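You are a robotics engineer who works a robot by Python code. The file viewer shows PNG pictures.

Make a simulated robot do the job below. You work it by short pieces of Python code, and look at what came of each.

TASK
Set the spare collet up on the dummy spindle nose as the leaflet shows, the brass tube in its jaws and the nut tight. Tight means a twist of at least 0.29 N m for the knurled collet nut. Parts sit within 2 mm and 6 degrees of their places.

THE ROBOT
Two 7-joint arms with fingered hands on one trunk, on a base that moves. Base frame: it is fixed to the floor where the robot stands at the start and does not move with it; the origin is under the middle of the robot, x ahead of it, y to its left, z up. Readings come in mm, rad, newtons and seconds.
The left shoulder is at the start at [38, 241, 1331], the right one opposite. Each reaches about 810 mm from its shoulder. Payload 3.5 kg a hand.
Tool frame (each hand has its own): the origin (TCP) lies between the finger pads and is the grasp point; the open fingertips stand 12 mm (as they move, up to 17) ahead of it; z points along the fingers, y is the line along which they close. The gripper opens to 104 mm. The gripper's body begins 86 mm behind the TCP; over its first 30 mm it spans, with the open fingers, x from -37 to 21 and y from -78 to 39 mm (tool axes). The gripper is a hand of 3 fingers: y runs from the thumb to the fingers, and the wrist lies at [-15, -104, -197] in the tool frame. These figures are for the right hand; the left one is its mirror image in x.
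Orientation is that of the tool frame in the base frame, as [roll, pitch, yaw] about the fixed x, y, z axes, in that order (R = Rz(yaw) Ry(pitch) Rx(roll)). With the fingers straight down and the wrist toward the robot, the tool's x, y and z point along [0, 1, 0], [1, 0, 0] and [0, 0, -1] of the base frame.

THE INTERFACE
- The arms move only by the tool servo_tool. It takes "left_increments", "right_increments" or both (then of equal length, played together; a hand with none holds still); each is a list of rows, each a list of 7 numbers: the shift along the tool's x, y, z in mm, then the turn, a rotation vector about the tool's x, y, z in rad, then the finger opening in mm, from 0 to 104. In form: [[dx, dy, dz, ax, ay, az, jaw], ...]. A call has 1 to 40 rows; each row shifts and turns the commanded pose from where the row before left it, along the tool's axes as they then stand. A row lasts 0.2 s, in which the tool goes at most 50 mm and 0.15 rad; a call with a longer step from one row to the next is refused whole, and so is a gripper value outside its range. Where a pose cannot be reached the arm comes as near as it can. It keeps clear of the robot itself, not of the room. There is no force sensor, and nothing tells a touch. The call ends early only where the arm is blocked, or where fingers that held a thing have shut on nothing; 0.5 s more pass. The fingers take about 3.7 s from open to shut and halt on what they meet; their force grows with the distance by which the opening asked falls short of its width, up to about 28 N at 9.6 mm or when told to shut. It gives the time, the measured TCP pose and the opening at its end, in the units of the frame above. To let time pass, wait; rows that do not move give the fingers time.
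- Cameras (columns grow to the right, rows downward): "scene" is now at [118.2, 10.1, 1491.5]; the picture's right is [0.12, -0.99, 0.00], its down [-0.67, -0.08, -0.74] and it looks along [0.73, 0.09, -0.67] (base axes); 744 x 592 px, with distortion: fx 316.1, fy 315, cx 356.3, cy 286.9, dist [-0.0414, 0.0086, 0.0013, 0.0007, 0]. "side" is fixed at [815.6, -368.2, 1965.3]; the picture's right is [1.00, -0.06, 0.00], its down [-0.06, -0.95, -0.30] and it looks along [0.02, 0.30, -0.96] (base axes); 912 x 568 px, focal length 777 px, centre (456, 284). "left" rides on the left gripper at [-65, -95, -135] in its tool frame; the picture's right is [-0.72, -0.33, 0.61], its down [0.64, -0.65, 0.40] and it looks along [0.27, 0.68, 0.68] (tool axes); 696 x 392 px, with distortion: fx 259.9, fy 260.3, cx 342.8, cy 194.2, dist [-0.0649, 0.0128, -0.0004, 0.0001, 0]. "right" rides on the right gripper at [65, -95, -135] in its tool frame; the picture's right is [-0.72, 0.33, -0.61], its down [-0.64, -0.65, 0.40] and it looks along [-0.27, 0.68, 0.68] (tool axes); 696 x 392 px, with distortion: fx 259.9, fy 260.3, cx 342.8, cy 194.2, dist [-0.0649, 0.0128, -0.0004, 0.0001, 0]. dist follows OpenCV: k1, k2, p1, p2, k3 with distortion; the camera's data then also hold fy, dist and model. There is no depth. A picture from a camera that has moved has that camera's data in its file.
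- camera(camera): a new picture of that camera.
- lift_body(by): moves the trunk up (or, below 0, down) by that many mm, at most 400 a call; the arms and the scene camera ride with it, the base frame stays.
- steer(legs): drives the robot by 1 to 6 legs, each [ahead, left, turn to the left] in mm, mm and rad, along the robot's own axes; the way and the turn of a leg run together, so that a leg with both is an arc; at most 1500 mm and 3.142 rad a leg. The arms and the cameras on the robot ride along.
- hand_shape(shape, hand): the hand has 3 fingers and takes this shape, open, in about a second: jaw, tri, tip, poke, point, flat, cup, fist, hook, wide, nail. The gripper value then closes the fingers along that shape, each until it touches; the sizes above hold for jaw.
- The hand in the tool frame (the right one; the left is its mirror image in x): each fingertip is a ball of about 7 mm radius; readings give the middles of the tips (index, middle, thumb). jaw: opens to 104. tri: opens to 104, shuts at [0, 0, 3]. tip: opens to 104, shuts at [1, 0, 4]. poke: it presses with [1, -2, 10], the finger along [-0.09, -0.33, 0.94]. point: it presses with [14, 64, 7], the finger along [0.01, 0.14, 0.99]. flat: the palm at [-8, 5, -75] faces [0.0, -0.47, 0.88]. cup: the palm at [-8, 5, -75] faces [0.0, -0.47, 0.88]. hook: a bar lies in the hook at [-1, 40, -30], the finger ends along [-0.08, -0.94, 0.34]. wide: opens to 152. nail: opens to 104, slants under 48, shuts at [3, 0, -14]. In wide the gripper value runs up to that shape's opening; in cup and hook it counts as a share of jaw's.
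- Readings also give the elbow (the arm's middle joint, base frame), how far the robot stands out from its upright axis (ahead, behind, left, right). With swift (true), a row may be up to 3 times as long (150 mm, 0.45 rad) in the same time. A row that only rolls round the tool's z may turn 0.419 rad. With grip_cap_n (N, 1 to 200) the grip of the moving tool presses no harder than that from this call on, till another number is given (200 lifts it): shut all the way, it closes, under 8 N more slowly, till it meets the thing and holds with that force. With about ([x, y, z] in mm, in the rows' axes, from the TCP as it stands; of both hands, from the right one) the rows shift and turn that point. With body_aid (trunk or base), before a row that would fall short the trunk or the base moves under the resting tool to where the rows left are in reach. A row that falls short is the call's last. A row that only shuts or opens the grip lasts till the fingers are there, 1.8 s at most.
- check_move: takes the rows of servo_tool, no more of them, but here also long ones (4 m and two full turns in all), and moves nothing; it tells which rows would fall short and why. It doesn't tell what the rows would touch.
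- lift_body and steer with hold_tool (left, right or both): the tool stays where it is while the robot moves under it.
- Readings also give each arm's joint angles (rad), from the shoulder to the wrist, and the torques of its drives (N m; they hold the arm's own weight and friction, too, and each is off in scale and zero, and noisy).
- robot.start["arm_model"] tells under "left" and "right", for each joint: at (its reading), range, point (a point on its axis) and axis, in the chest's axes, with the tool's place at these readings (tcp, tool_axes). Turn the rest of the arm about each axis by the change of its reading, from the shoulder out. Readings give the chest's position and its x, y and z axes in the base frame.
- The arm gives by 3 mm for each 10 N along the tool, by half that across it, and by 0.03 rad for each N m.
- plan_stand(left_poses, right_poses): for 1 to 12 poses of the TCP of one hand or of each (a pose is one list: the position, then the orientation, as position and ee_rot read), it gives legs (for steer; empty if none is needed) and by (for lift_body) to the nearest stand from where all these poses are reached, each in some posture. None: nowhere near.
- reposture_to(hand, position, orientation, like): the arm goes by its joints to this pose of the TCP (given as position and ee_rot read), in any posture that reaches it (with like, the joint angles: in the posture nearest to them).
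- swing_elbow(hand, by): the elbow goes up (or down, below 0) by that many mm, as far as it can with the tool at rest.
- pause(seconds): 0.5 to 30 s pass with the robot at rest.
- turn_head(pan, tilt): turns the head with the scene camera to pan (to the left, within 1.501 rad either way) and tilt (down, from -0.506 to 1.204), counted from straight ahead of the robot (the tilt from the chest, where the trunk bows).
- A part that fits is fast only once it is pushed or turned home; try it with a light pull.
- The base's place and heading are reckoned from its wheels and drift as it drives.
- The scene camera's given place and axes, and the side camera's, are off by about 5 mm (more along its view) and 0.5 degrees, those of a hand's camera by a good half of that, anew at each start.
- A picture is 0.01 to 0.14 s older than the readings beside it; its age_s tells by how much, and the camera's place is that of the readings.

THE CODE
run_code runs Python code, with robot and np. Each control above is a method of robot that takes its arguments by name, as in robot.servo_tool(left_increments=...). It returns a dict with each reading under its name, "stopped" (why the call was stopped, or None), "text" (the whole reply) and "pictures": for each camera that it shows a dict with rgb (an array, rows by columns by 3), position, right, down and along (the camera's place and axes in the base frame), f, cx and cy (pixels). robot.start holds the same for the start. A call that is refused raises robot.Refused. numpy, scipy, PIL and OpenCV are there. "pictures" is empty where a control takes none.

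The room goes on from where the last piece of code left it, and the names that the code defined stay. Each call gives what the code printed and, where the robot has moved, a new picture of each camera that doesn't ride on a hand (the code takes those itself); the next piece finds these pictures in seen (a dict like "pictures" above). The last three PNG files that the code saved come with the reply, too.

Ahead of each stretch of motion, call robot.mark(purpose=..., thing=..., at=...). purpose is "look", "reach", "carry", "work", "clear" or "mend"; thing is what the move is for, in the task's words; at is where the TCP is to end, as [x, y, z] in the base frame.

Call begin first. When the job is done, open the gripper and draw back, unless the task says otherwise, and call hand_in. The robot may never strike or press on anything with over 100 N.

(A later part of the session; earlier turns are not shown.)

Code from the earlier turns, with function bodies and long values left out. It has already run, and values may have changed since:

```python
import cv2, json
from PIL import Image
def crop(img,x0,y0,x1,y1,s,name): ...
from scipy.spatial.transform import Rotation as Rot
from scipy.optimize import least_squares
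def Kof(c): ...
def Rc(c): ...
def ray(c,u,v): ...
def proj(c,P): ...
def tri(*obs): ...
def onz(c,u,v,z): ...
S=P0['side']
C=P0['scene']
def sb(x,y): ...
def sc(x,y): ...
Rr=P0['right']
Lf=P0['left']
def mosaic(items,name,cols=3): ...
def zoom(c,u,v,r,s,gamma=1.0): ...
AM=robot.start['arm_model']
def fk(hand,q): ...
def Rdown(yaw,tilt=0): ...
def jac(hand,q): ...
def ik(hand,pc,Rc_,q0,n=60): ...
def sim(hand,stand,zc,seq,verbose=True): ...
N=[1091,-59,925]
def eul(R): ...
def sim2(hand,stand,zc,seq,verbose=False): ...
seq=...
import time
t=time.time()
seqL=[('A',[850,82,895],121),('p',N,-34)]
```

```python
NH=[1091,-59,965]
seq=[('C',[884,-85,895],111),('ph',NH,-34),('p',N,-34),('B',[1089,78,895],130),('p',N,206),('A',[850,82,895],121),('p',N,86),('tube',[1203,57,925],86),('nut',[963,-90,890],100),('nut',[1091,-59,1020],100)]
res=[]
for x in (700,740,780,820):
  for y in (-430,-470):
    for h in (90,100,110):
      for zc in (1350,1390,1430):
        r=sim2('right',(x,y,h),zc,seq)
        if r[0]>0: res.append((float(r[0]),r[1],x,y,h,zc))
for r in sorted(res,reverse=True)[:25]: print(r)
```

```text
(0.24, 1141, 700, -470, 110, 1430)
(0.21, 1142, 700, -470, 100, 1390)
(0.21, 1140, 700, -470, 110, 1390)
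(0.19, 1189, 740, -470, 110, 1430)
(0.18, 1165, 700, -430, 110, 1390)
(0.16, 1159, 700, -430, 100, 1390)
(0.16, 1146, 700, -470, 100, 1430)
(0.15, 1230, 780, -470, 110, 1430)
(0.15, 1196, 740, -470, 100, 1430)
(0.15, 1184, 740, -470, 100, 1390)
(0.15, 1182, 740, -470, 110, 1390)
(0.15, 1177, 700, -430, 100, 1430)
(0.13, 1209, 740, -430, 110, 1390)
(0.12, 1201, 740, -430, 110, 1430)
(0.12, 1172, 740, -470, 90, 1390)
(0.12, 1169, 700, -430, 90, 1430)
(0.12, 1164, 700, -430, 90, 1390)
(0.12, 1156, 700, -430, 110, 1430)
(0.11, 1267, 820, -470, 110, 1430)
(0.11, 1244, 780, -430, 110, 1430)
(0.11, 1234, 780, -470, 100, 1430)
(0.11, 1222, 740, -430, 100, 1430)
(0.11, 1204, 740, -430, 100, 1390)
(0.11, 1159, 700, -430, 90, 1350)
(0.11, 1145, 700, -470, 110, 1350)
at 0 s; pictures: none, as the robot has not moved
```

```python
sim2('right',(740,-470,105),1410,seq,True)
th=np.radians(105);ch=np.array([640,-20.]);c_,s_=np.cos(-th/2),np.sin(-th/2)
al=np.array([[c_,-s_],[s_,c_]])@ch/(np.sin(th/2)/(th/2))
robot.mark(purpose='reach',thing='collet jaws on the bench',at=[808,-4,1093])
r=robot.steer(legs=[[100,-450,0],[float(al[0]),float(al[1]),float(th)]]);print(r['text'])
```

```text
C 111 err 0 [-0.37  0.25 -0.11  1.95  0.12 -0.9   0.11] elbow [1053. -429. 1127.]
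  ph -34 err 0 [ 0.34 -0.23  0.7   1.65 -1.05 -1.8   1.56] elbow [ 883. -268. 1136.]
  p -34 err 0 [ 0.33 -0.22  0.74  1.52 -1.03 -1.7   1.66] elbow [ 886. -270. 1134.]
  B 130 err 0 [ 0.18  0.69 -0.03  1.02  1.29 -0.89 -1.04] elbow [1130. -253. 1186.]
  p 206 err 0 [ 0.11  0.89 -0.21  1.16  1.54 -1.56 -2.06] elbow [1172. -262. 1220.]
  A 121 err 0 [ 0.24  0.31 -0.25  1.34  0.45 -0.87 -0.15] elbow [1021. -256. 1136.]
  p 86 err 0 [-0.52  0.44  0.32  1.92  0.37 -0.89  0.27] elbow [1122. -440. 1162.]
  tube 86 err 0 [-0.13  0.75  0.22  1.29  0.79 -0.75 -0.04] elbow [1165. -315. 1191.]
  nut 100 err 0 [-0.49  0.3   0.05  1.96  0.16 -0.84  0.21] elbow [1078. -452. 1142.]
  nut 100 err 0 [-0.66  0.69  0.48  2.14  0.73 -1.    0.16] elbow [1188. -432. 1217.]
time_s: 7.4
left_position: [457.5, -159.0, 1036.9]
left_ee_rot: [3.141, 0.0, -2.88]
left_finger_gap: 103.8
left_shape: jaw
left_fingertips: [[-5.4, 59.2, 3.3], [10.9, 60.1, 3.8], [0.0, -59.5, 2.0]]
left_joint angles: [0.119, 0.138, -0.274, 2.454, -0.038, -1.864, 0.293]
left_joint torques: [5.92, 0.27, 1.01, 3.96, -0.15, 0.56, 0.03]
left_elbow: [437.8, -456.6, 1032.8]
right_position: [793.1, -1.3, 1093.2]
right_ee_rot: [3.141, 0.0, -2.879]
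right_finger_gap: 103.8
right_shape: jaw
right_fingertips: [[6.1, 58.3, 2.7], [-10.1, 58.5, 3.6], [-0.1, -58.6, 2.2]]
right_joint angles: [0.435, 0.066, -0.188, 2.271, 0.016, -2.004, 0.206]
right_joint torques: [7.65, -1.17, 0.91, 3.53, -0.08, 0.6, 0.12]
right_elbow: [925.3, -231.4, 1062.8]
trunk travel left (down, up): [-426.0, 328.0]
robot x, y, heading: [727.6, -469.8, 1.829]
stands out: [510.0, 240.0, 333.0, 309.0]
chest position: [721.2, -450.7, 1331.6]
chest axes: [[-0.2584, 0.9648, -0.0492], [-0.966, -0.2587, 0.0002], [-0.0126, 0.0475, 0.9988]]
head pan, tilt: [0.117, 0.738]
cut short: leg 2
at 7 s; pictures: scene, side
```

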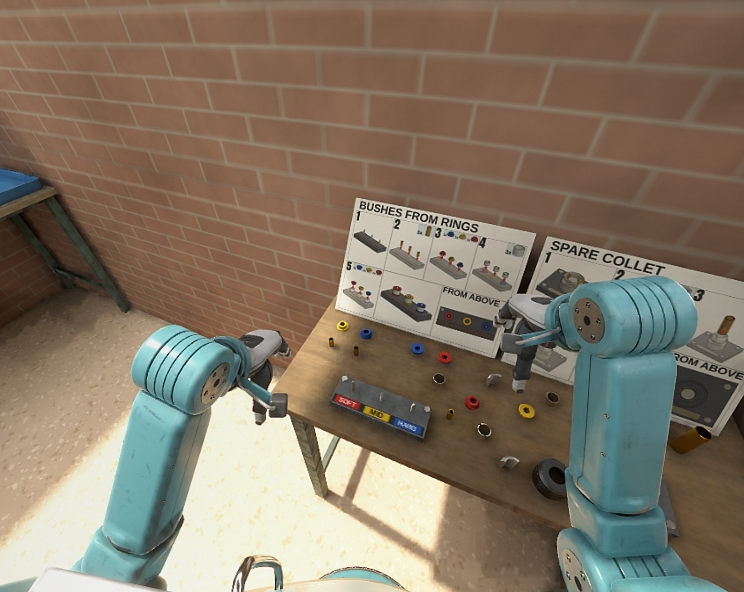

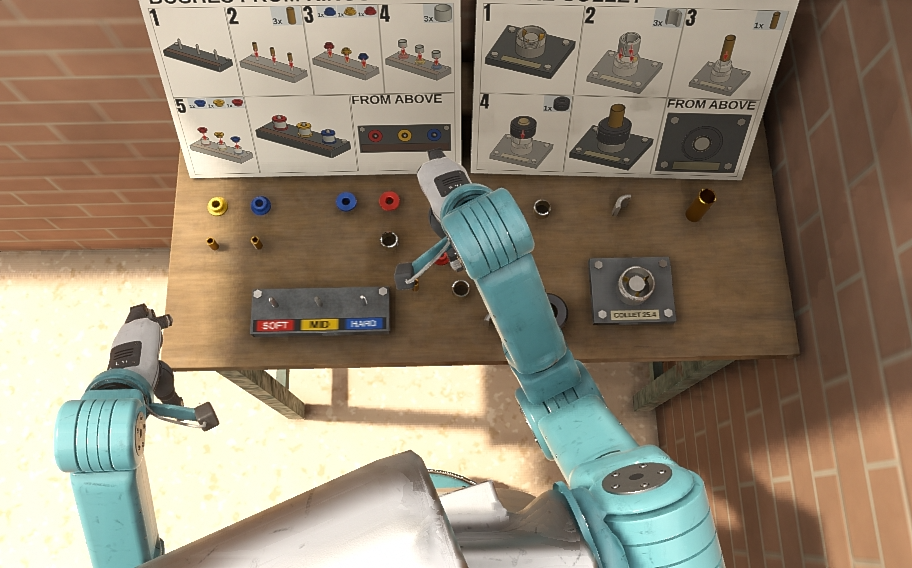

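```python
print(r['stopped'], r.keys())
def cam(n):
    global last
    x=robot.camera(camera=n); return x['pictures'][n]
x=robot.camera(camera='right');print(x['text']);R1=x['pictures']['right'];L1=cam('left');C1=seen['scene'];S1=seen['side']
LM={'tube':[1203,57,939],'yellow':[923,31,880],'nut':[963,-90,903],'nose':[1091,-59,915],'red':[816,16,879],'ring':[842.5,-42,886],'ring2':[973.5,77,886],'A':[850,82,898],'C':[884,-85,898]}
def overlay(c,pts,s=2,name=None):
    im=cv2.resize(c['rgb'],None,fx=s,fy=s,interpolation=cv2.INTER_CUBIC)
    for u,v in proj(c,pts): 
        if abs(u)<5000 and abs(v)<5000: cv2.circle(im,(int((u+.5)*s),int((v+.5)*s)),2,(0,255,0),-1)
    if name: Image.fromarray(im).save(name)
    return im
_=overlay(R1,list(LM.values()),2,'a.png');_=overlay(C1,list(LM.values()),2,'b.png');_=overlay(L1,list(LM.values()),2,'c.png')
```

```text
None dict_keys(['stopped', 'text', 'time_s', 'left_position', 'left_ee_rot', 'left_finger_gap', 'left_shape', 'left_fingertips', 'left_joint angles', 'left_joint torques', 'left_elbow', 'right_position', 'right_ee_rot', 'right_finger_gap', 'right_shape', 'right_fingertips', 'right_joint angles', 'right_joint torques', 'right_elbow', 'trunk travel left (down, up)', 'robot x, y, heading', 'stands out', 'chest position', 'chest axes', 'head pan, tilt', 'cut short', 'pictures'])
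taken
at 7 s; pictures: a.png, b.png, c.png
```

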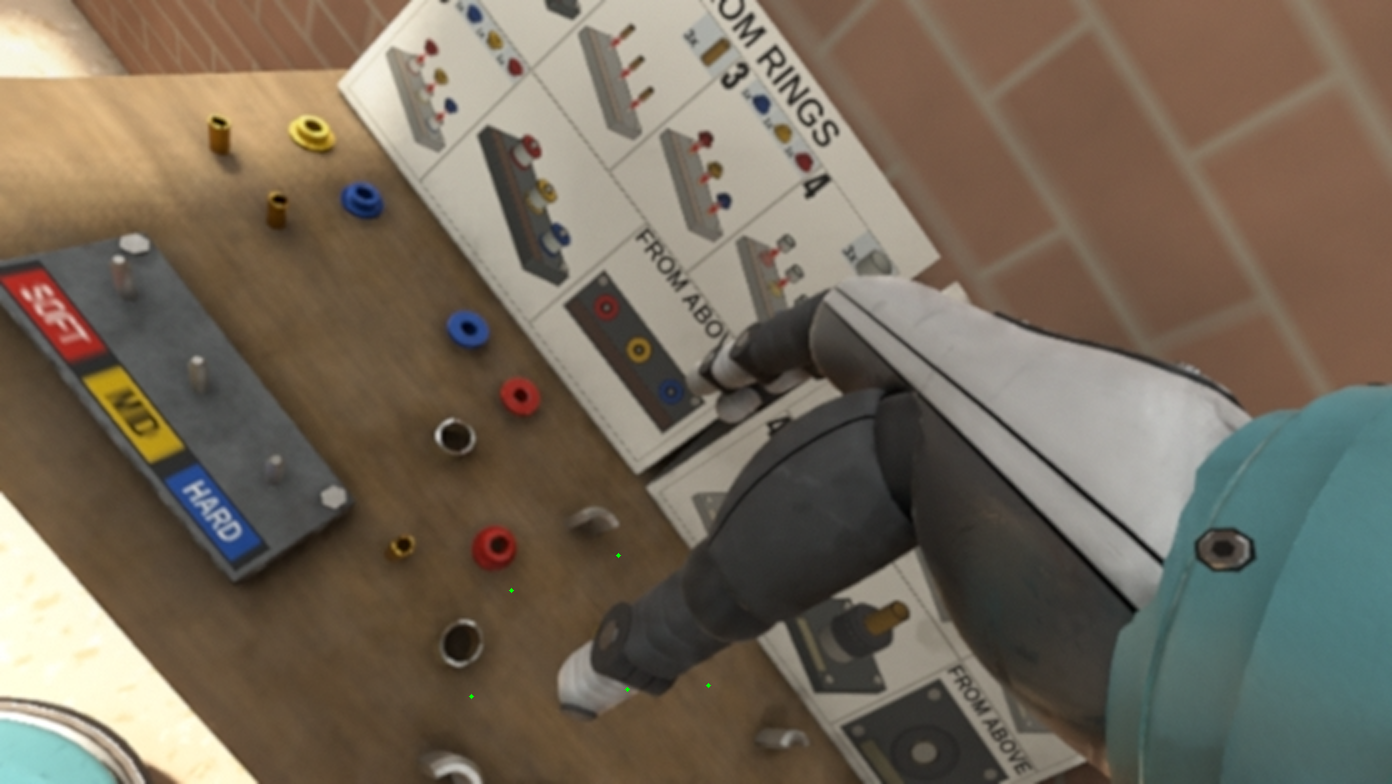

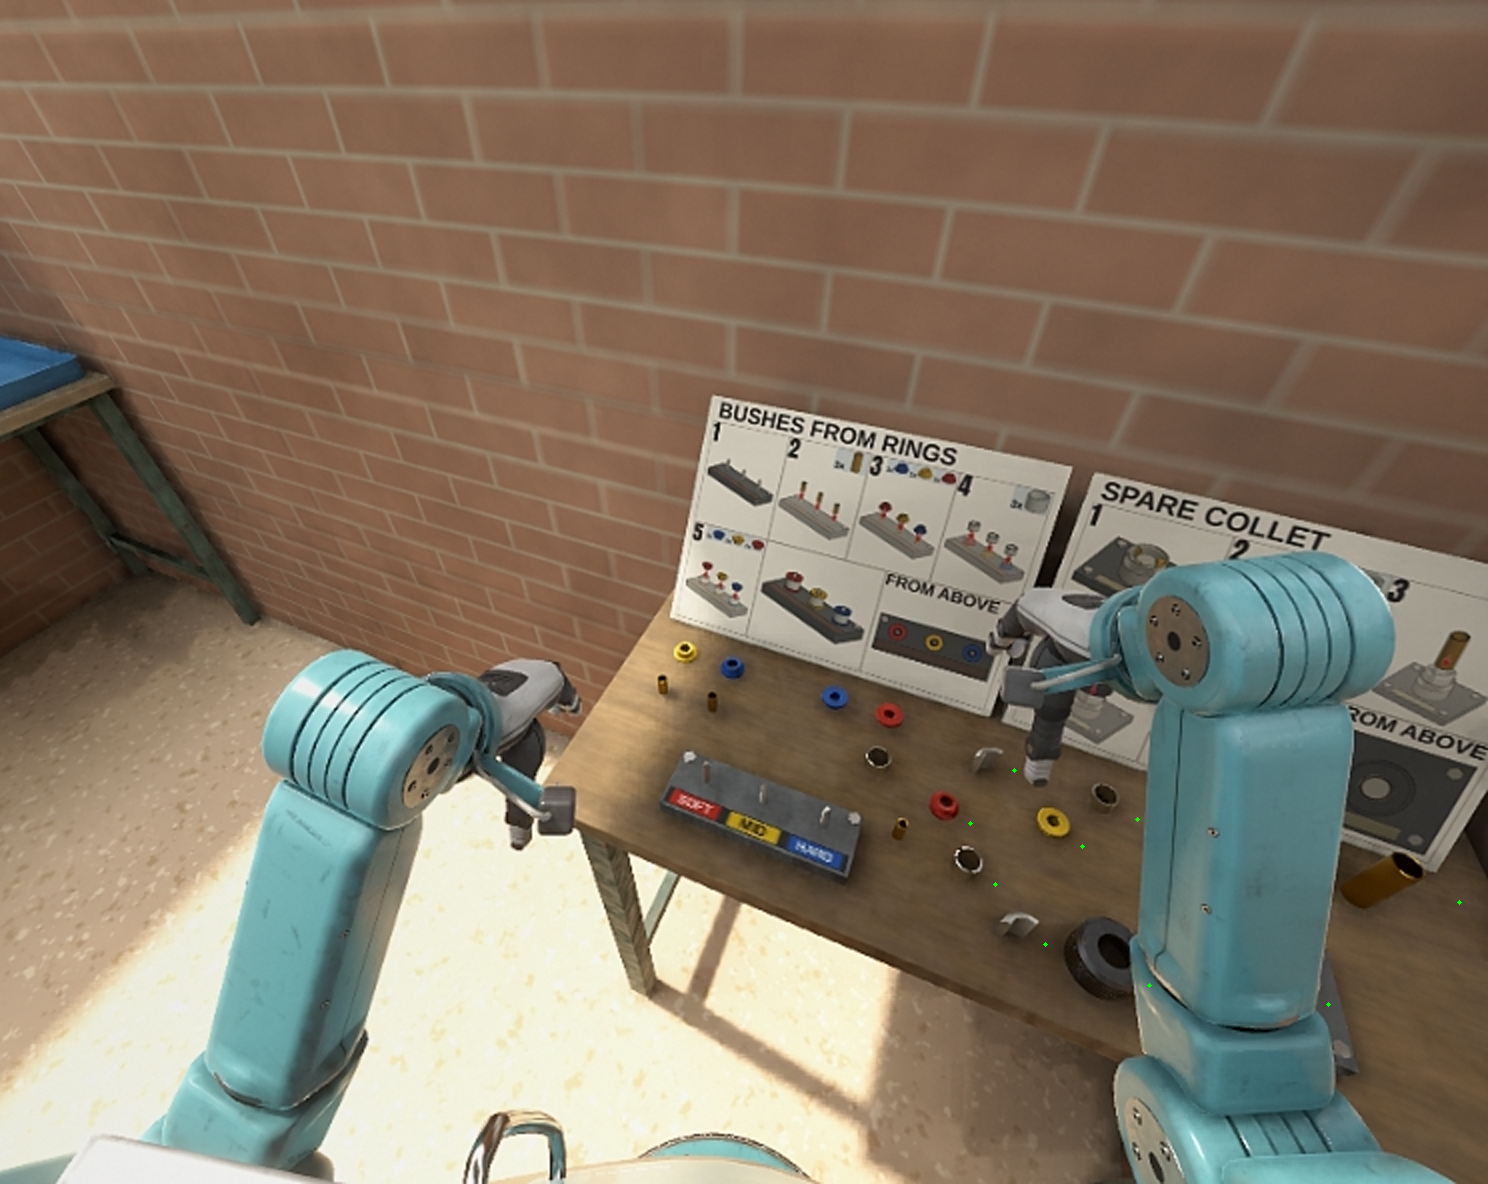

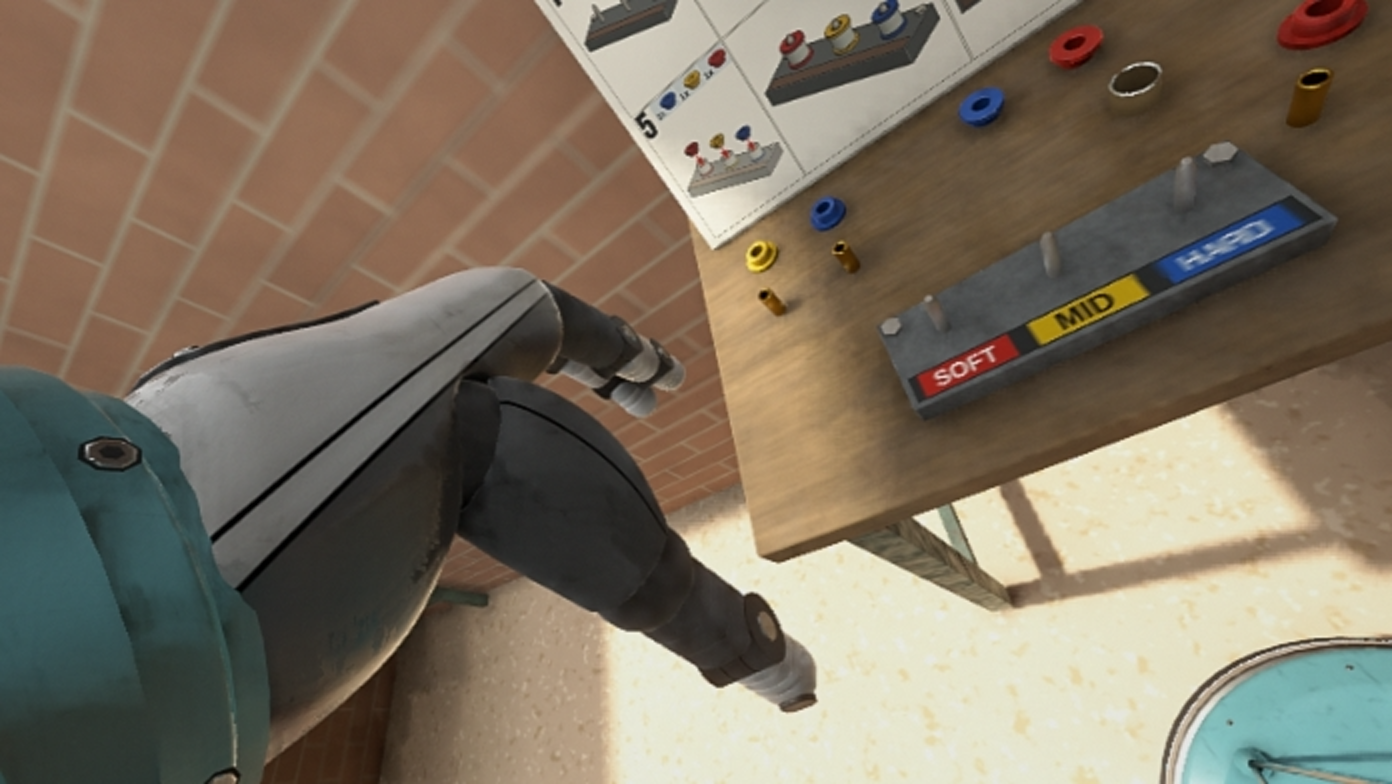

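```python
VIEWS={'S':(S,'side',True),'C0':(C,'scene',True),'R0':(Rr,'right',True),'L0':(Lf,'left',True),'R1':(R1,'right',False),'C1':(C1,'scene',False),'L1':(L1,'left',False)}
OBS={}
def add(v,d,s=1):
    for k,(a,b) in d.items(): OBS[(v,k)]=((a+.5)/s-.5,(b+.5)/s-.5)
add('R1',dict(yel2=(314,127),blue2=(365,194),brass1=(218,122),brass2=(278,198),blueflat=(468,328),redflat=(520,396),ring3=(455,437),red=(498,545),ring=(461,644),brass3=(404,546),boltL=(134,243),boltR=(333,496),l1BL=(338,87),l1BR=(638,473),l2BL=(646,486)),2)
add('C1',dict(yel2=(685,648),blue2=(732,664),brass1=(661,679),brass2=(712,696),blueflat=(835,696),redflat=(890,714),ring3=(877,757),red=(945,803),ring=(968,860),brass3=(902,822),boltL=(689,757),boltR=(854,818),yellow=(1053,821),ring2=(1105,794),tube=(1406,866),nut=(1112,944),l1BL=(670,617),l1BR=(992,716),l2BL=(1002,720),l2BR=(1438,870)),2)
add('L1',dict(yel2=(760,251),blue2=(825,208),brass1=(765,295),brass2=(841,248),blueflat=(981,105),redflat=(1076,45),ring3=(1135,78),brass3=(1315,77),boltL=(890,326),boltR=(1220,152),l1BL=(714,248)),2)
add('R0',dict(yel2=(71,208),blue2=(186,168),brass1=(170,276),brass2=(270,226),blueflat=(346,114),redflat=(405,94),ring3=(462,142),red=(523,140),ring=(583,166),boltL=(381,309),boltR=(529,206),yellow=(565,100),nut=(659,156)),2)
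add('L0',dict(yel2=(855,376),blue2=(809,318),brass1=(928,300),brass2=(871,248),blueflat=(742,234),redflat=(717,203),ring3=(764,152),red=(755,117),boltL=(963,159),yellow=(706,100),l1BL=(831,470)),2)
add('S',dict(yel2=(216.5,204.5),blue2=(260,203.5),brass1=(210.5,241),brass2=(255,240),blueflat=(345.5,201),redflat=(389,200.5),ring3=(388.7,239.3),brass3=(414,282.5),boltL=(257.5,293.5),boltR=(382.5,291),l1BL=(190,177),l1BR=(461,173),l2BL=(471,173),l2BR=(742,180)))
for n,a,b in [('tube',(1110,104),(654,461)),('yellow',(325,277),(663,810)),('nut',(472,566),(896,748)),('nose',(827,449),(839,600)),('red',(42,333),(680,947)),('ring',(123,472),(801,910)),('ring2',(450,150),(585,741)),('b1',(674,379),(765,679))]:
    OBS[('S',n)]=sb(*a)[1:];OBS[('C0',n)]=sc(*b)[1:]
MOUNT={k:np.zeros(6) for k in ('side','scene','right','left')};DR=np.zeros(3);PT={};VD={}
def fix(c,kind,old=False,m=None,dr=None,vd=None):
    m=MOUNT[kind] if m is None else m;dr=DR if dr is None else dr
    if vd is not None: m=m+vd
    R=Rc(c).T;pos=np.array(c['position'])+R@m[:3];R=R@Rot.from_rotvec(m[3:]).as_matrix()
    if old:
        Z=Rot.from_rotvec([0,0,dr[2]]).as_matrix();o=np.array([900,0,0]);pos=Z@(pos-o)+o+[dr[0],dr[1],0];R=Z@R
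    d=dict(c);d.update(position=pos,right=R[:,0],down=R[:,1],along=R[:,2]);return d
def V(n): return fix(*VIEWS[n],vd=VD.get(n))
def BA(verbose=True,sp=.3,sr=.0012):
    global DR
    names=sorted({k for v,k in OBS if sum(1 for a,b in OBS if b==k)>=2});vs=list(VIEWS);ks=list(MOUNT)
    for k in names:
        if k not in PT: PT[k]=tri(*[(V(v),*OBS[(v,kk)]) for v,kk in OBS if kk==k])[0]
    x0=np.r_[np.concatenate([MOUNT[k] for k in ks]),DR,np.concatenate([VD.get(v,np.zeros(6)) for v in vs]),np.concatenate([PT[k] for k in names])]
    per={v:[i for i,k in enumerate(names) if (v,k) in OBS] for v in vs};uv={v:np.array([OBS[(v,names[i])] for i in per[v]]) for v in vs};n0=27+6*len(vs)
    def f(x,det=False):
        M=x[:24].reshape(4,6);dr=x[24:27];vd=x[27:n0].reshape(-1,6);P=x[n0:].reshape(-1,3);out=[];D={}
        for j,v in enumerate(vs):
            if not per[v]: continue
            c,kind,old=VIEWS[v];e=proj(fix(c,kind,old,M[ks.index(kind)],dr,vd[j]),P[per[v]])-uv[v];out.append(e.ravel()/.45);D[v]=e
        if det: return D
        out.append((M/np.array([[5,5,8,.009,.009,.009]]*2+[[3,3,4,.005,.005,.005]]*2)).ravel());out.append((vd/[sp,sp,sp,sr,sr,sr]).ravel())
        return np.concatenate(out)
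    s=least_squares(f,x0,x_scale='jac',loss='soft_l1',f_scale=2);x=s.x
    for i,k in enumerate(ks): MOUNT[k]=x[6*i:6*i+6]
    DR=x[24:27]
    for j,v in enumerate(vs): VD[v]=x[27+6*j:33+6*j]
    for i,k in enumerate(names): PT[k]=x[n0+3*i:n0+3*i+3]
    if verbose:
        for v,e in f(x,True).items(): print(v,'rms %.2f'%np.sqrt((e**2).mean()),[(names[i],ee.round(1).tolist()) for i,ee in zip(per[v],e) if np.abs(ee).max()>1.1])
        print(MOUNT,DR)
        for k in names: print(k,PT[k].round(1),end='; ')
BA()
```

```text
S rms 0.29 []
C0 rms 0.25 []
R0 rms 0.40 [('nut', [0.3, -1.6])]
L0 rms 0.39 [('yel2', [-1.1, -0.3])]
R1 rms 0.33 []
C1 rms 0.51 [('nut', [-0.0, 2.6])]
L1 rms 0.28 []
{'side': array([ 0.62 , -0.066,  0.724,  0.001, -0.002, -0.004]), 'scene': array([ 1.812, -2.781, -0.269, -0.008, -0.008, -0.002]), 'right': array([-0.738, -0.581, -0.05 , -0.001,  0.004,  0.002]), 'left': array([ 0.906,  0.638, -0.96 , -0.002, -0.002,  0.004])} [-26.028  13.594   0.026]
b1 [1021.2    4.7  877. ]; blue2 [515.9 123.1 870.7]; blueflat [647.2 121.1 871.9]; boltL [521.8 -24.9 884. ]; boltR [703.5 -27.7 884.9]; brass1 [449.   58.5 885.1]; brass2 [514.7  58.2 885.3]; brass3 [749.9 -16.4 886.6]; l1BL [406.3 172.4 865.2]; l1BR [824.5 161.7 872.6]; l2BL [839.3 165.5 864.8]; l2BR [1255.7  135.9  871. ]; nose [1067.7  -33.   905.3]; nut [939.3 -67.6 891.9]; red [788.8  32.9 870.3]; redflat [713.6 119.8 871.9]; ring [816.8 -25.6 879.9]; ring2 [944.8  98.9 877.5]; ring3 [712.6  54.9 878.2]; tube [1178.4   86.7  927.4]; yel2 [450.2 123.8 870.6]; yellow [895.1  50.5 873.7];
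at 7 s; pictures: none, as the robot has not moved
```

```python
SV=V('S')
JA=tri((SV,*sb(122,150)[1:]),(V('C1'),988/2,750/2),(V('R1'),603/2,514/2));print(JA)
ST=r
def pose(s=None):
    s=s or ST;return np.array(s['right_position'],float),Rot.from_euler('xyz',s['right_ee_rot']).as_matrix()
def yawof(R,near=100):
    a=np.degrees(np.arctan2(R[1,1],R[0,1]));return (a-near+180)%360-180+near
def show(s=None):
    s=s or ST;p_,R=pose(s)
    print('t',s['time_s'],'stop',s['stopped'],'p',p_,'yaw %.2f'%yawof(R,CMD['yaw']),'z',R[:,2].round(4),'gap',s['right_finger_gap'],'tips',s['right_fingertips'],'\n q',s['right_joint angles'],'tq',s['right_joint torques'],'elb',s['right_elbow'],'chest',s['chest position'],{k:v for k,v in s.items() if k not in robot.start})
CMD={'p':pose()[0],'yaw':yawof(pose()[1]),'R':pose()[1],'g':104.}
def sync():
    p_,R=pose();CMD.update(p=p_,R=R,yaw=yawof(R,CMD['yaw']))
def path(wps,v=35,w=7,ease=True):
    # wps: (x,y,z,yaw,gap[,speed]); corners rounded, ends eased
    cur=np.r_[CMD['p'],CMD['yaw'],CMD['g']];K=[cur];T=[0]
    for wp in wps:
        k=np.array(wp[:5],float);vv=wp[5] if len(wp)>5 else v;d=k-K[-1]
        T.append(T[-1]+max(np.linalg.norm(d[:3])/vv,abs(d[3])/w,abs(d[4])/5.5,1e-3));K.append(k)
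    K=np.array(K);T=np.array(T);W=1.5 if ease else 1e-6;n=int(np.ceil(T[-1]+W-1e-4));ts=np.linspace(-W/2,T[-1]+W/2,n+1)[1:]
    return np.array([[np.interp(t+np.linspace(-W/2,W/2,21),T,K[:,j]).mean() for j in range(5)] for t in ts])
def rows_of(Q):
    p_,R=CMD['p'],CMD['R'];rows=[]
    for q in Q:
        R2=Rdown(q[3]);rows.append([*map(float,R.T@(q[:3]-p_)),*map(float,Rot.from_matrix(R.T@R2).as_rotvec()),float(np.clip(round(q[4],3),0,104))]);p_,R=q[:3],R2
    return rows
LOG=[]
def run(Q,**kw):
    global ST
    ST=robot.servo_tool(right_increments=rows_of(Q),**kw);q=Q[-1];CMD.update(p=np.array(q[:3]),yaw=q[3],R=Rdown(q[3]),g=q[4]);LOG.append((dict(CMD),{k:v for k,v in ST.items() if k!='pictures'}));show();return ST
def go(wps,v=35,w=7,ease=True,**kw): return run(path(wps,v,w,ease),**kw)
def chk(wps,v=35,w=7): print(robot.check_move(right_increments=rows_of(path(wps,v,w)))['text'])
def snap(n,kind='right'):
    VIEWS[n]=(cam(kind),kind,kind=='side');return V(n)
robot.mark(purpose='reach',thing='first collet jaw',at=[822,100,940])
ST=robot.lift_body(by=75);sync();show()
_=snap('R2')
wp=[(822,100,940,123,26)];chk(wp)
```

```text
(array([821.048,  94.932, 896.426]), [0.6, 0.8, 0.9])
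t 9.0 stop None p [ 793.8   -1.9 1167.3] yaw 105.05 z [ 0.    -0.001 -1.   ] gap 103.8 tips [[6.1, 58.3, 2.7], [-10.1, 58.5, 3.6], [-0.1, -58.6, 2.2]] 
 q [0.426, 0.066, -0.187, 2.234, 0.021, -1.983, 0.206] tq [8.62, -1.1, 0.81, 3.76, -0.06, 0.48, 0.11] elb [927.7, -235.8, 1140.9] chest [724.3, -460.8, 1406.4] {}
every row is in reach
right fingertips at the last pose, as now bent (base frame): [[785.0, 146.0, 938.0], [798.0, 156.0, 937.0], [853.0, 51.0, 939.0]]
at 9 s; pictures: scene, side
```

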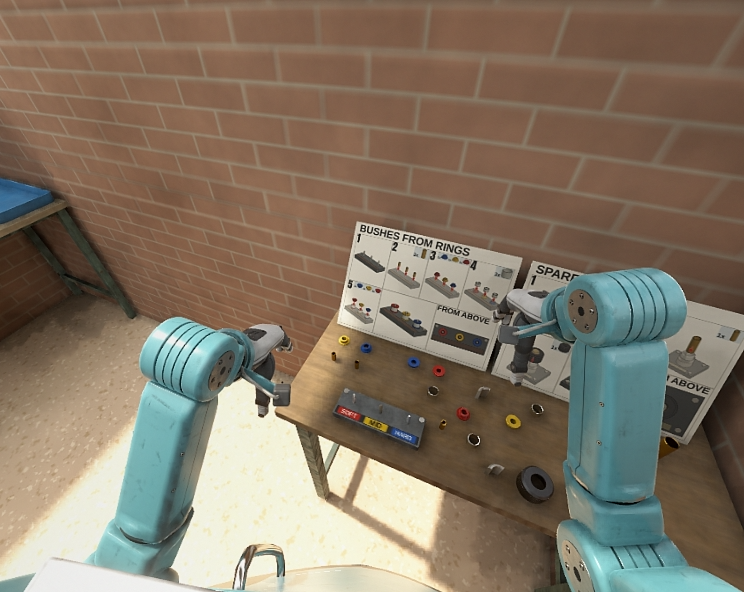

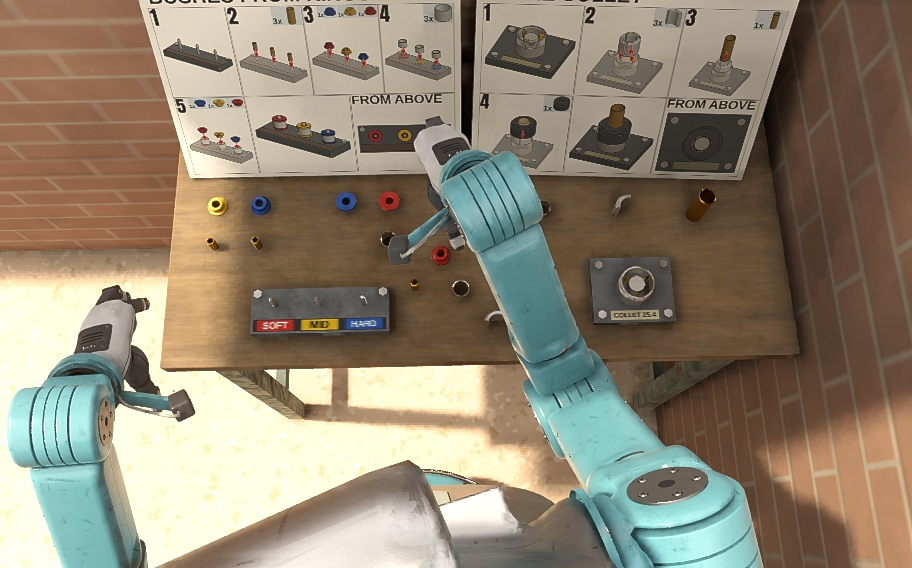

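```python
robot.mark(purpose='reach',thing='first collet jaw',at=[821,96,925])
go([(821,96,925,124,26)])
c=snap('R3');_=overlay(c,list(PT.values()),2,'a.png')
u,v=proj(c,[821,95,890])[0];Image.fromarray(zoom(c,u,v,60,9)).save('b.png');print(u,v)
```

```text
t 12.6 stop None p [821.2  96.1 925.8] yaw 123.84 z [ 0.    -0.002 -1.   ] gap 25.2 tips [[6.2, 20.3, 4.2], [-11.6, 19.1, 4.4], [-0.4, -18.7, 3.0]] 
 q [0.365, 0.309, -0.272, 1.333, 0.489, -0.963, -0.185] tq [8.91, 1.86, 2.08, 5.09, 0.06, 0.51, 0.18] elb [1002.3, -237.4, 1141.0] chest [724.3, -461.2, 1406.6] {"right joints allow a turn about the tool's z of": [1.92, -1.047]}
305.60205345117004 261.4794008288735
at 13 s; pictures: scene, side, a.png, b.png
```

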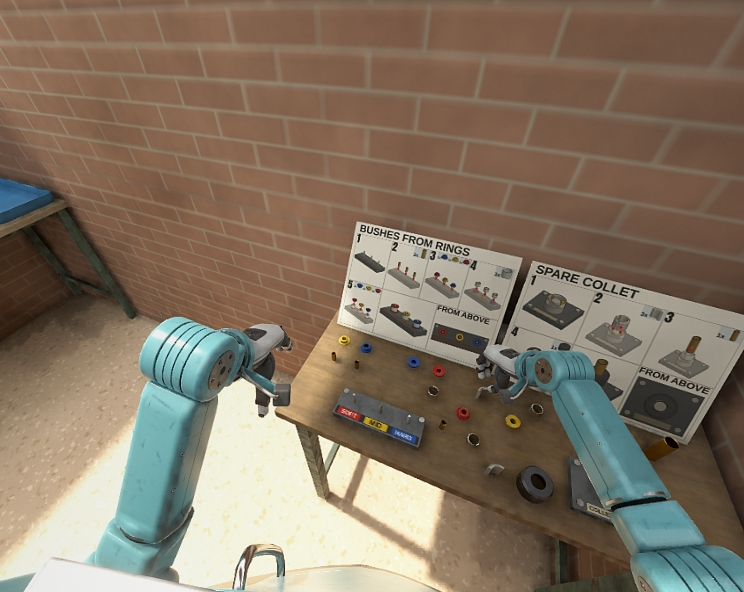

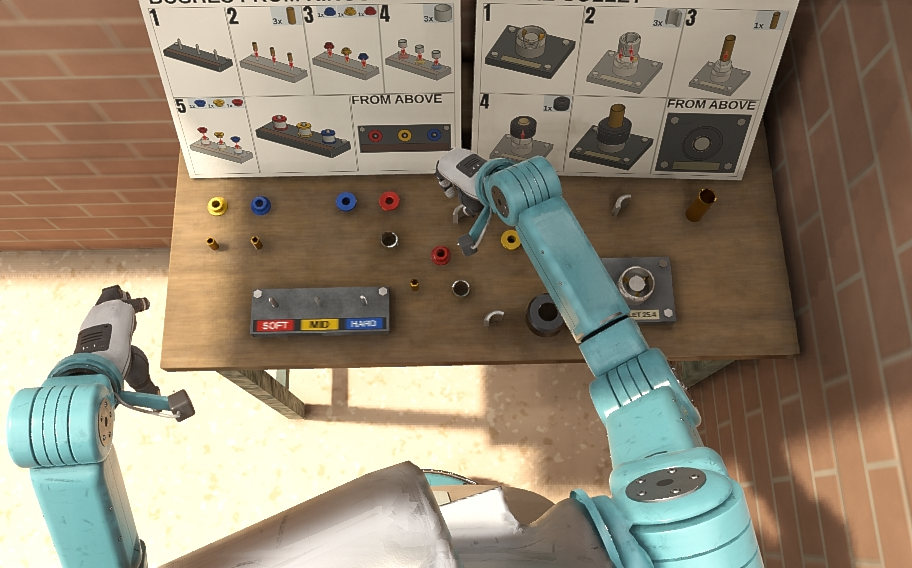

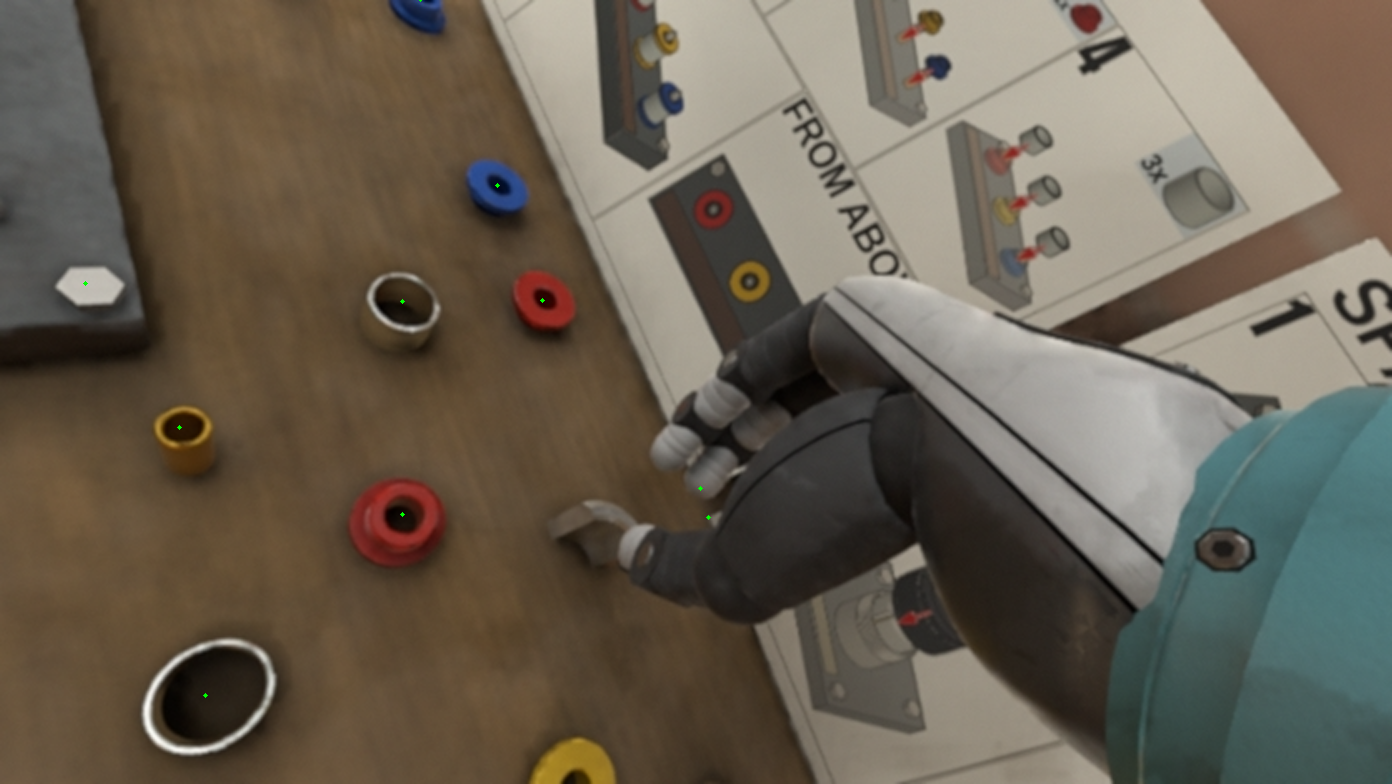

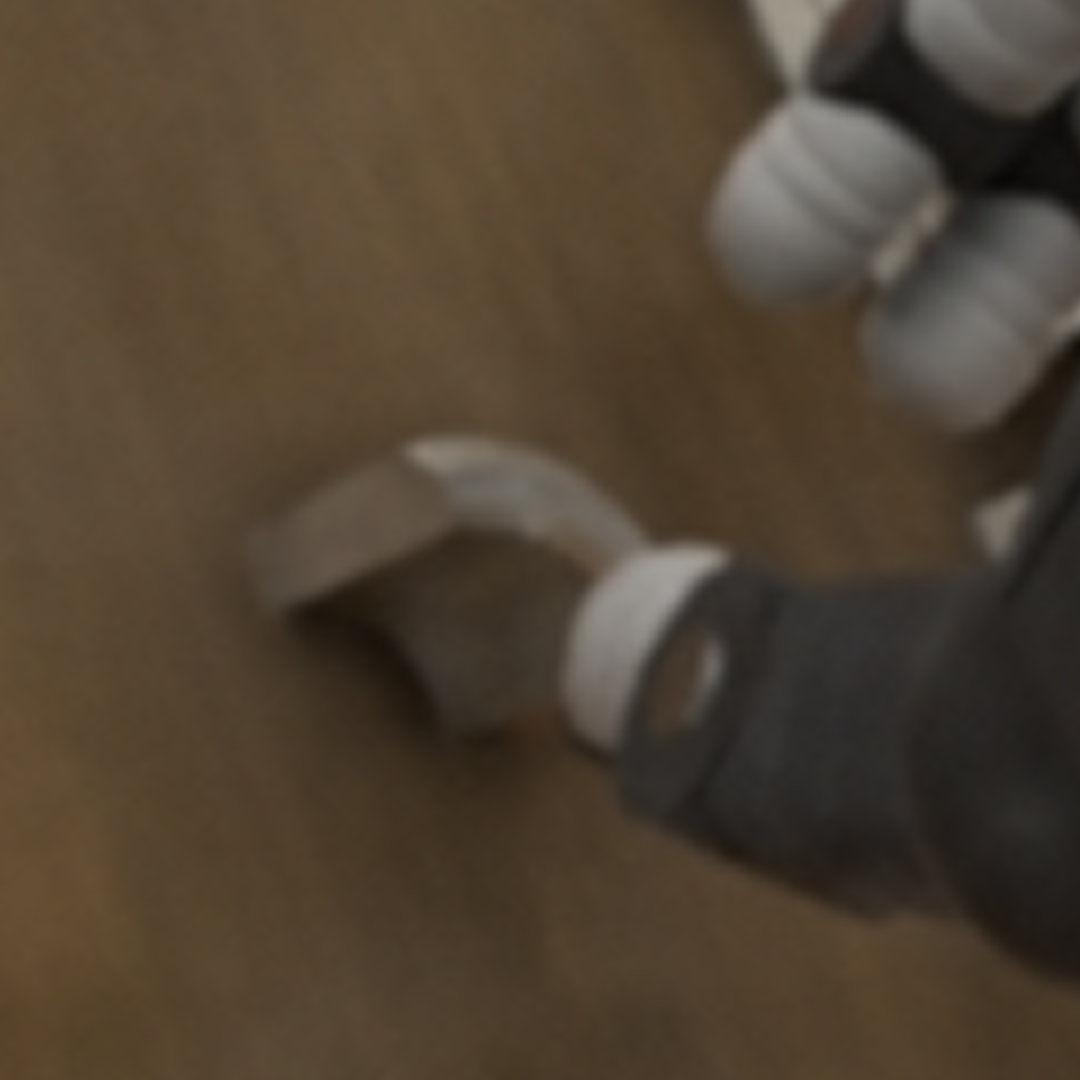

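```python
add('R3',dict(blueflat=(498,186),redflat=(544,300),ring3=(403,303),red=(404,516),ring=(208,696),brass3=(183,427),boltR=(89,286)),2)
BA()
def jawpts(g,cx,cy,z0,a):
    ri,rb,rs,rt,hs,H,ha=g;d={}
    for s,sg in (('L',1),('R',-1)):
        t=np.radians(a+sg*ha)
        for n,(r_,z) in dict(bi=(ri,0),bo=(rb,0),so=(rs,hs),to=(rt,H),ti=(ri,H)).items(): d[s+n]=np.array([cx+r_*np.cos(t),cy+r_*np.sin(t),z0+z])
    return d
def arc(cx,cy,z,r_,a0=0,a1=360,n=48):
    t=np.radians(np.linspace(a0,a1,n));return np.stack([cx+r_*np.cos(t),cy+r_*np.sin(t),np.full(n,z)],1)
def jawlines(g,cx,cy,z0,a):
    ri,rb,rs,rt,hs,H,ha=g;d=jawpts(g,cx,cy,z0,a)
    return [arc(cx,cy,z0+z,r_,a-ha,a+ha,16) for r_,z in ((ri,0),(rs,hs),(rt,H),(ri,H))]+[np.array([d[s+n] for n in ('bi','bo','so','to','ti','bi')]) for s in 'LR']
def zl(c,P,r_,s,lines=(),gamma=.7,col=(0,255,0)):
    u,v=np.round(proj(c,P)[0]);im=zoom(c,u,v,r_,s,gamma).copy()
    for l in lines: cv2.polylines(im,[np.round((proj(c,l)-[u-r_,v-r_])*s*8).astype(np.int32)],False,col,1,cv2.LINE_AA,3)
    return im
ob=[('R3',k,246+x/9,201+y/9) for k,(x,y) in dict(Lbi=(275,612),Lbo=(243,540),Lso=(400,453),Lto=(440,478),Lti=(462,520),Rbi=(450,742)).items()]+[('S',k,444+x/14,195+y/14) for k,(x,y) in dict(Lbi=(192,388),Lbo=(120,385),Lti=(190,262),Lto=(150,265),Rto=(362,120),Rti=(345,165),Rbi=(342,285)).items()]
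def f(x):
    d=jawpts([12.7,*x[:6]],*x[6:]);return np.concatenate([proj(V(v),d[k])[0]-[a,b] for v,k,a,b in ob])
s=least_squares(f,[19,22,18,27,32,54,830,85,862,123]);print('\n',s.x,s.fun.round(1));G=[12.7,*s.x[:6]];JA=s.x[6:]
mosaic([zl(V('R3'),[822,95,880],35,10,jawlines(G,*JA)),zl(V('S'),[822,95,880],17,20,jawlines(G,*JA)),zl(V('R1'),[822,95,880],25,14,jawlines(G,*JA)),zoom(VIEWS['R3'][0],435,318,58,6)],'a.png',2)
```

```text
S rms 0.29 []
C0 rms 0.26 []
R0 rms 0.41 [('nut', [0.3, -1.6])]
L0 rms 0.39 [('yel2', [-1.2, -0.3])]
R1 rms 0.34 []
C1 rms 0.50 [('nut', [-0.0, 2.6])]
L1 rms 0.30 []
R3 rms 0.13 []
{'side': array([ 1.645,  0.021, -0.841,  0.001, -0.001, -0.004]), 'scene': array([ 1.405, -3.144, -0.287, -0.008, -0.008, -0.002]), 'right': array([-0.764, -1.126,  0.586, -0.001,  0.005,  0.002]), 'left': array([ 0.627,  0.775, -0.006, -0.002, -0.002,  0.004])} [-28.064  14.189   0.025]
b1 [1021.6    5.8  876.1]; blue2 [515.1 124.4 869.7]; blueflat [646.6 122.5 871. ]; boltL [521.  -23.9 883. ]; boltR [703.2 -26.6 883.6]; brass1 [448.   59.6 884.1]; brass2 [513.9  59.3 884.3]; brass3 [749.5 -15.2 885.8]; l1BL [405.3 173.7 864.2]; l1BR [824.4 163.2 871.5]; l2BL [839.2 166.9 863.7]; l2BR [1256.8  137.5  869.7]; nose [1068.1  -32.   904.4]; nut [939.4 -66.6 891. ]; red [788.7  34.  869.2]; redflat [713.1 121.1 871.1]; ring [816.7 -24.7 878.9]; ring2 [944.9 100.2 876.5]; ring3 [712.3  56.  877. ]; tube [1179.1   88.1  926.5]; yel2 [449.2 125.1 869.6]; yellow [895.2  51.7 872.7]; 
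 [ 19.77   19.963  16.8    30.083  34.671  55.154 828.877  84.432 862.653 123.355] [-0.3 -0.   0.1 -0.2  0.   0.   0.2 -0.3 -0.1  0.4 -0.  -0.2 -0.2 -0.1  0.3  0.1 -0.   0.2  0.  -0.   0.   0.4  0.3 -0.4  0.2 -0.1]
at 13 s; pictures: a.png
```

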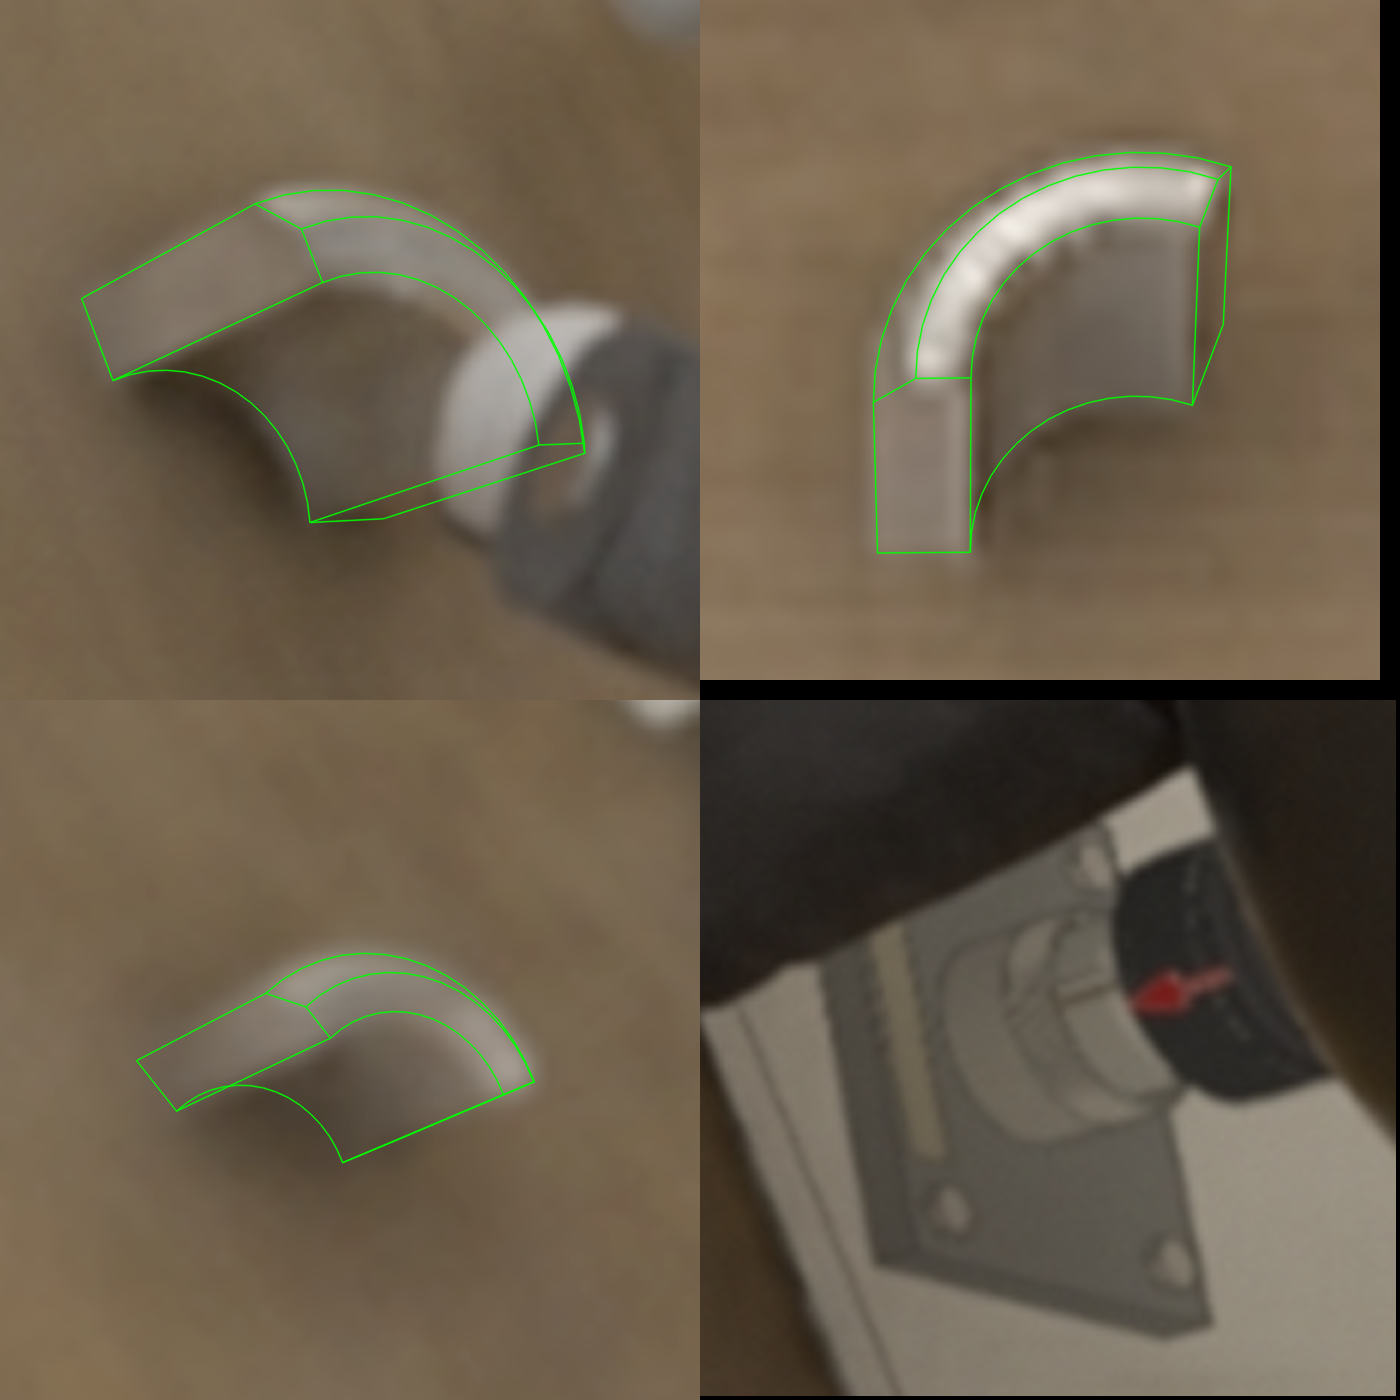

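```python
p_,R=pose();print(proj(V('R3'),p_+np.array(ST['right_fingertips'])@R.T))
def tcp_for(ax,ay,yaw,off=(-.3,-15.4)):
    R=Rdown(yaw);return (np.array([ax,ay,0])-R@[off[0],off[1],0])[:2]
x,y=tcp_for(JA[0],JA[1],123.4)
robot.mark(purpose='reach',thing='first collet jaw',at=[x,y,894])
go([(x,y,912,123.5,22),(x,y,893.5,123.5,17)],v=10)
c=snap('R4')
mosaic([zl(c,[822,95,885],50,8,jawlines(G,*JA)),zl(c,[822,95,885],50,8)],'a.png',2)
```

```text
[[334.502 224.328]
 [351.277 240.157]
 [322.032 275.393]]
t 14.2 stop None p [818.1  96.8 895.5] yaw 123.32 z [-0.001 -0.004 -1.   ] gap 18.1 tips [[6.3, 14.0, 3.5], [-11.3, 16.2, 3.0], [-0.2, -13.4, 1.7]] 
 q [0.374, 0.281, -0.284, 1.21, 0.487, -0.86, -0.22] tq [8.93, 1.47, 1.97, 5.19, 0.12, 0.5, 0.12] elb [989.4, -239.5, 1139.2] chest [724.4, -461.3, 1406.6] {"right joints allow a turn about the tool's z of": [1.745, -0.873]}
at 14 s; pictures: scene, side, a.png
```

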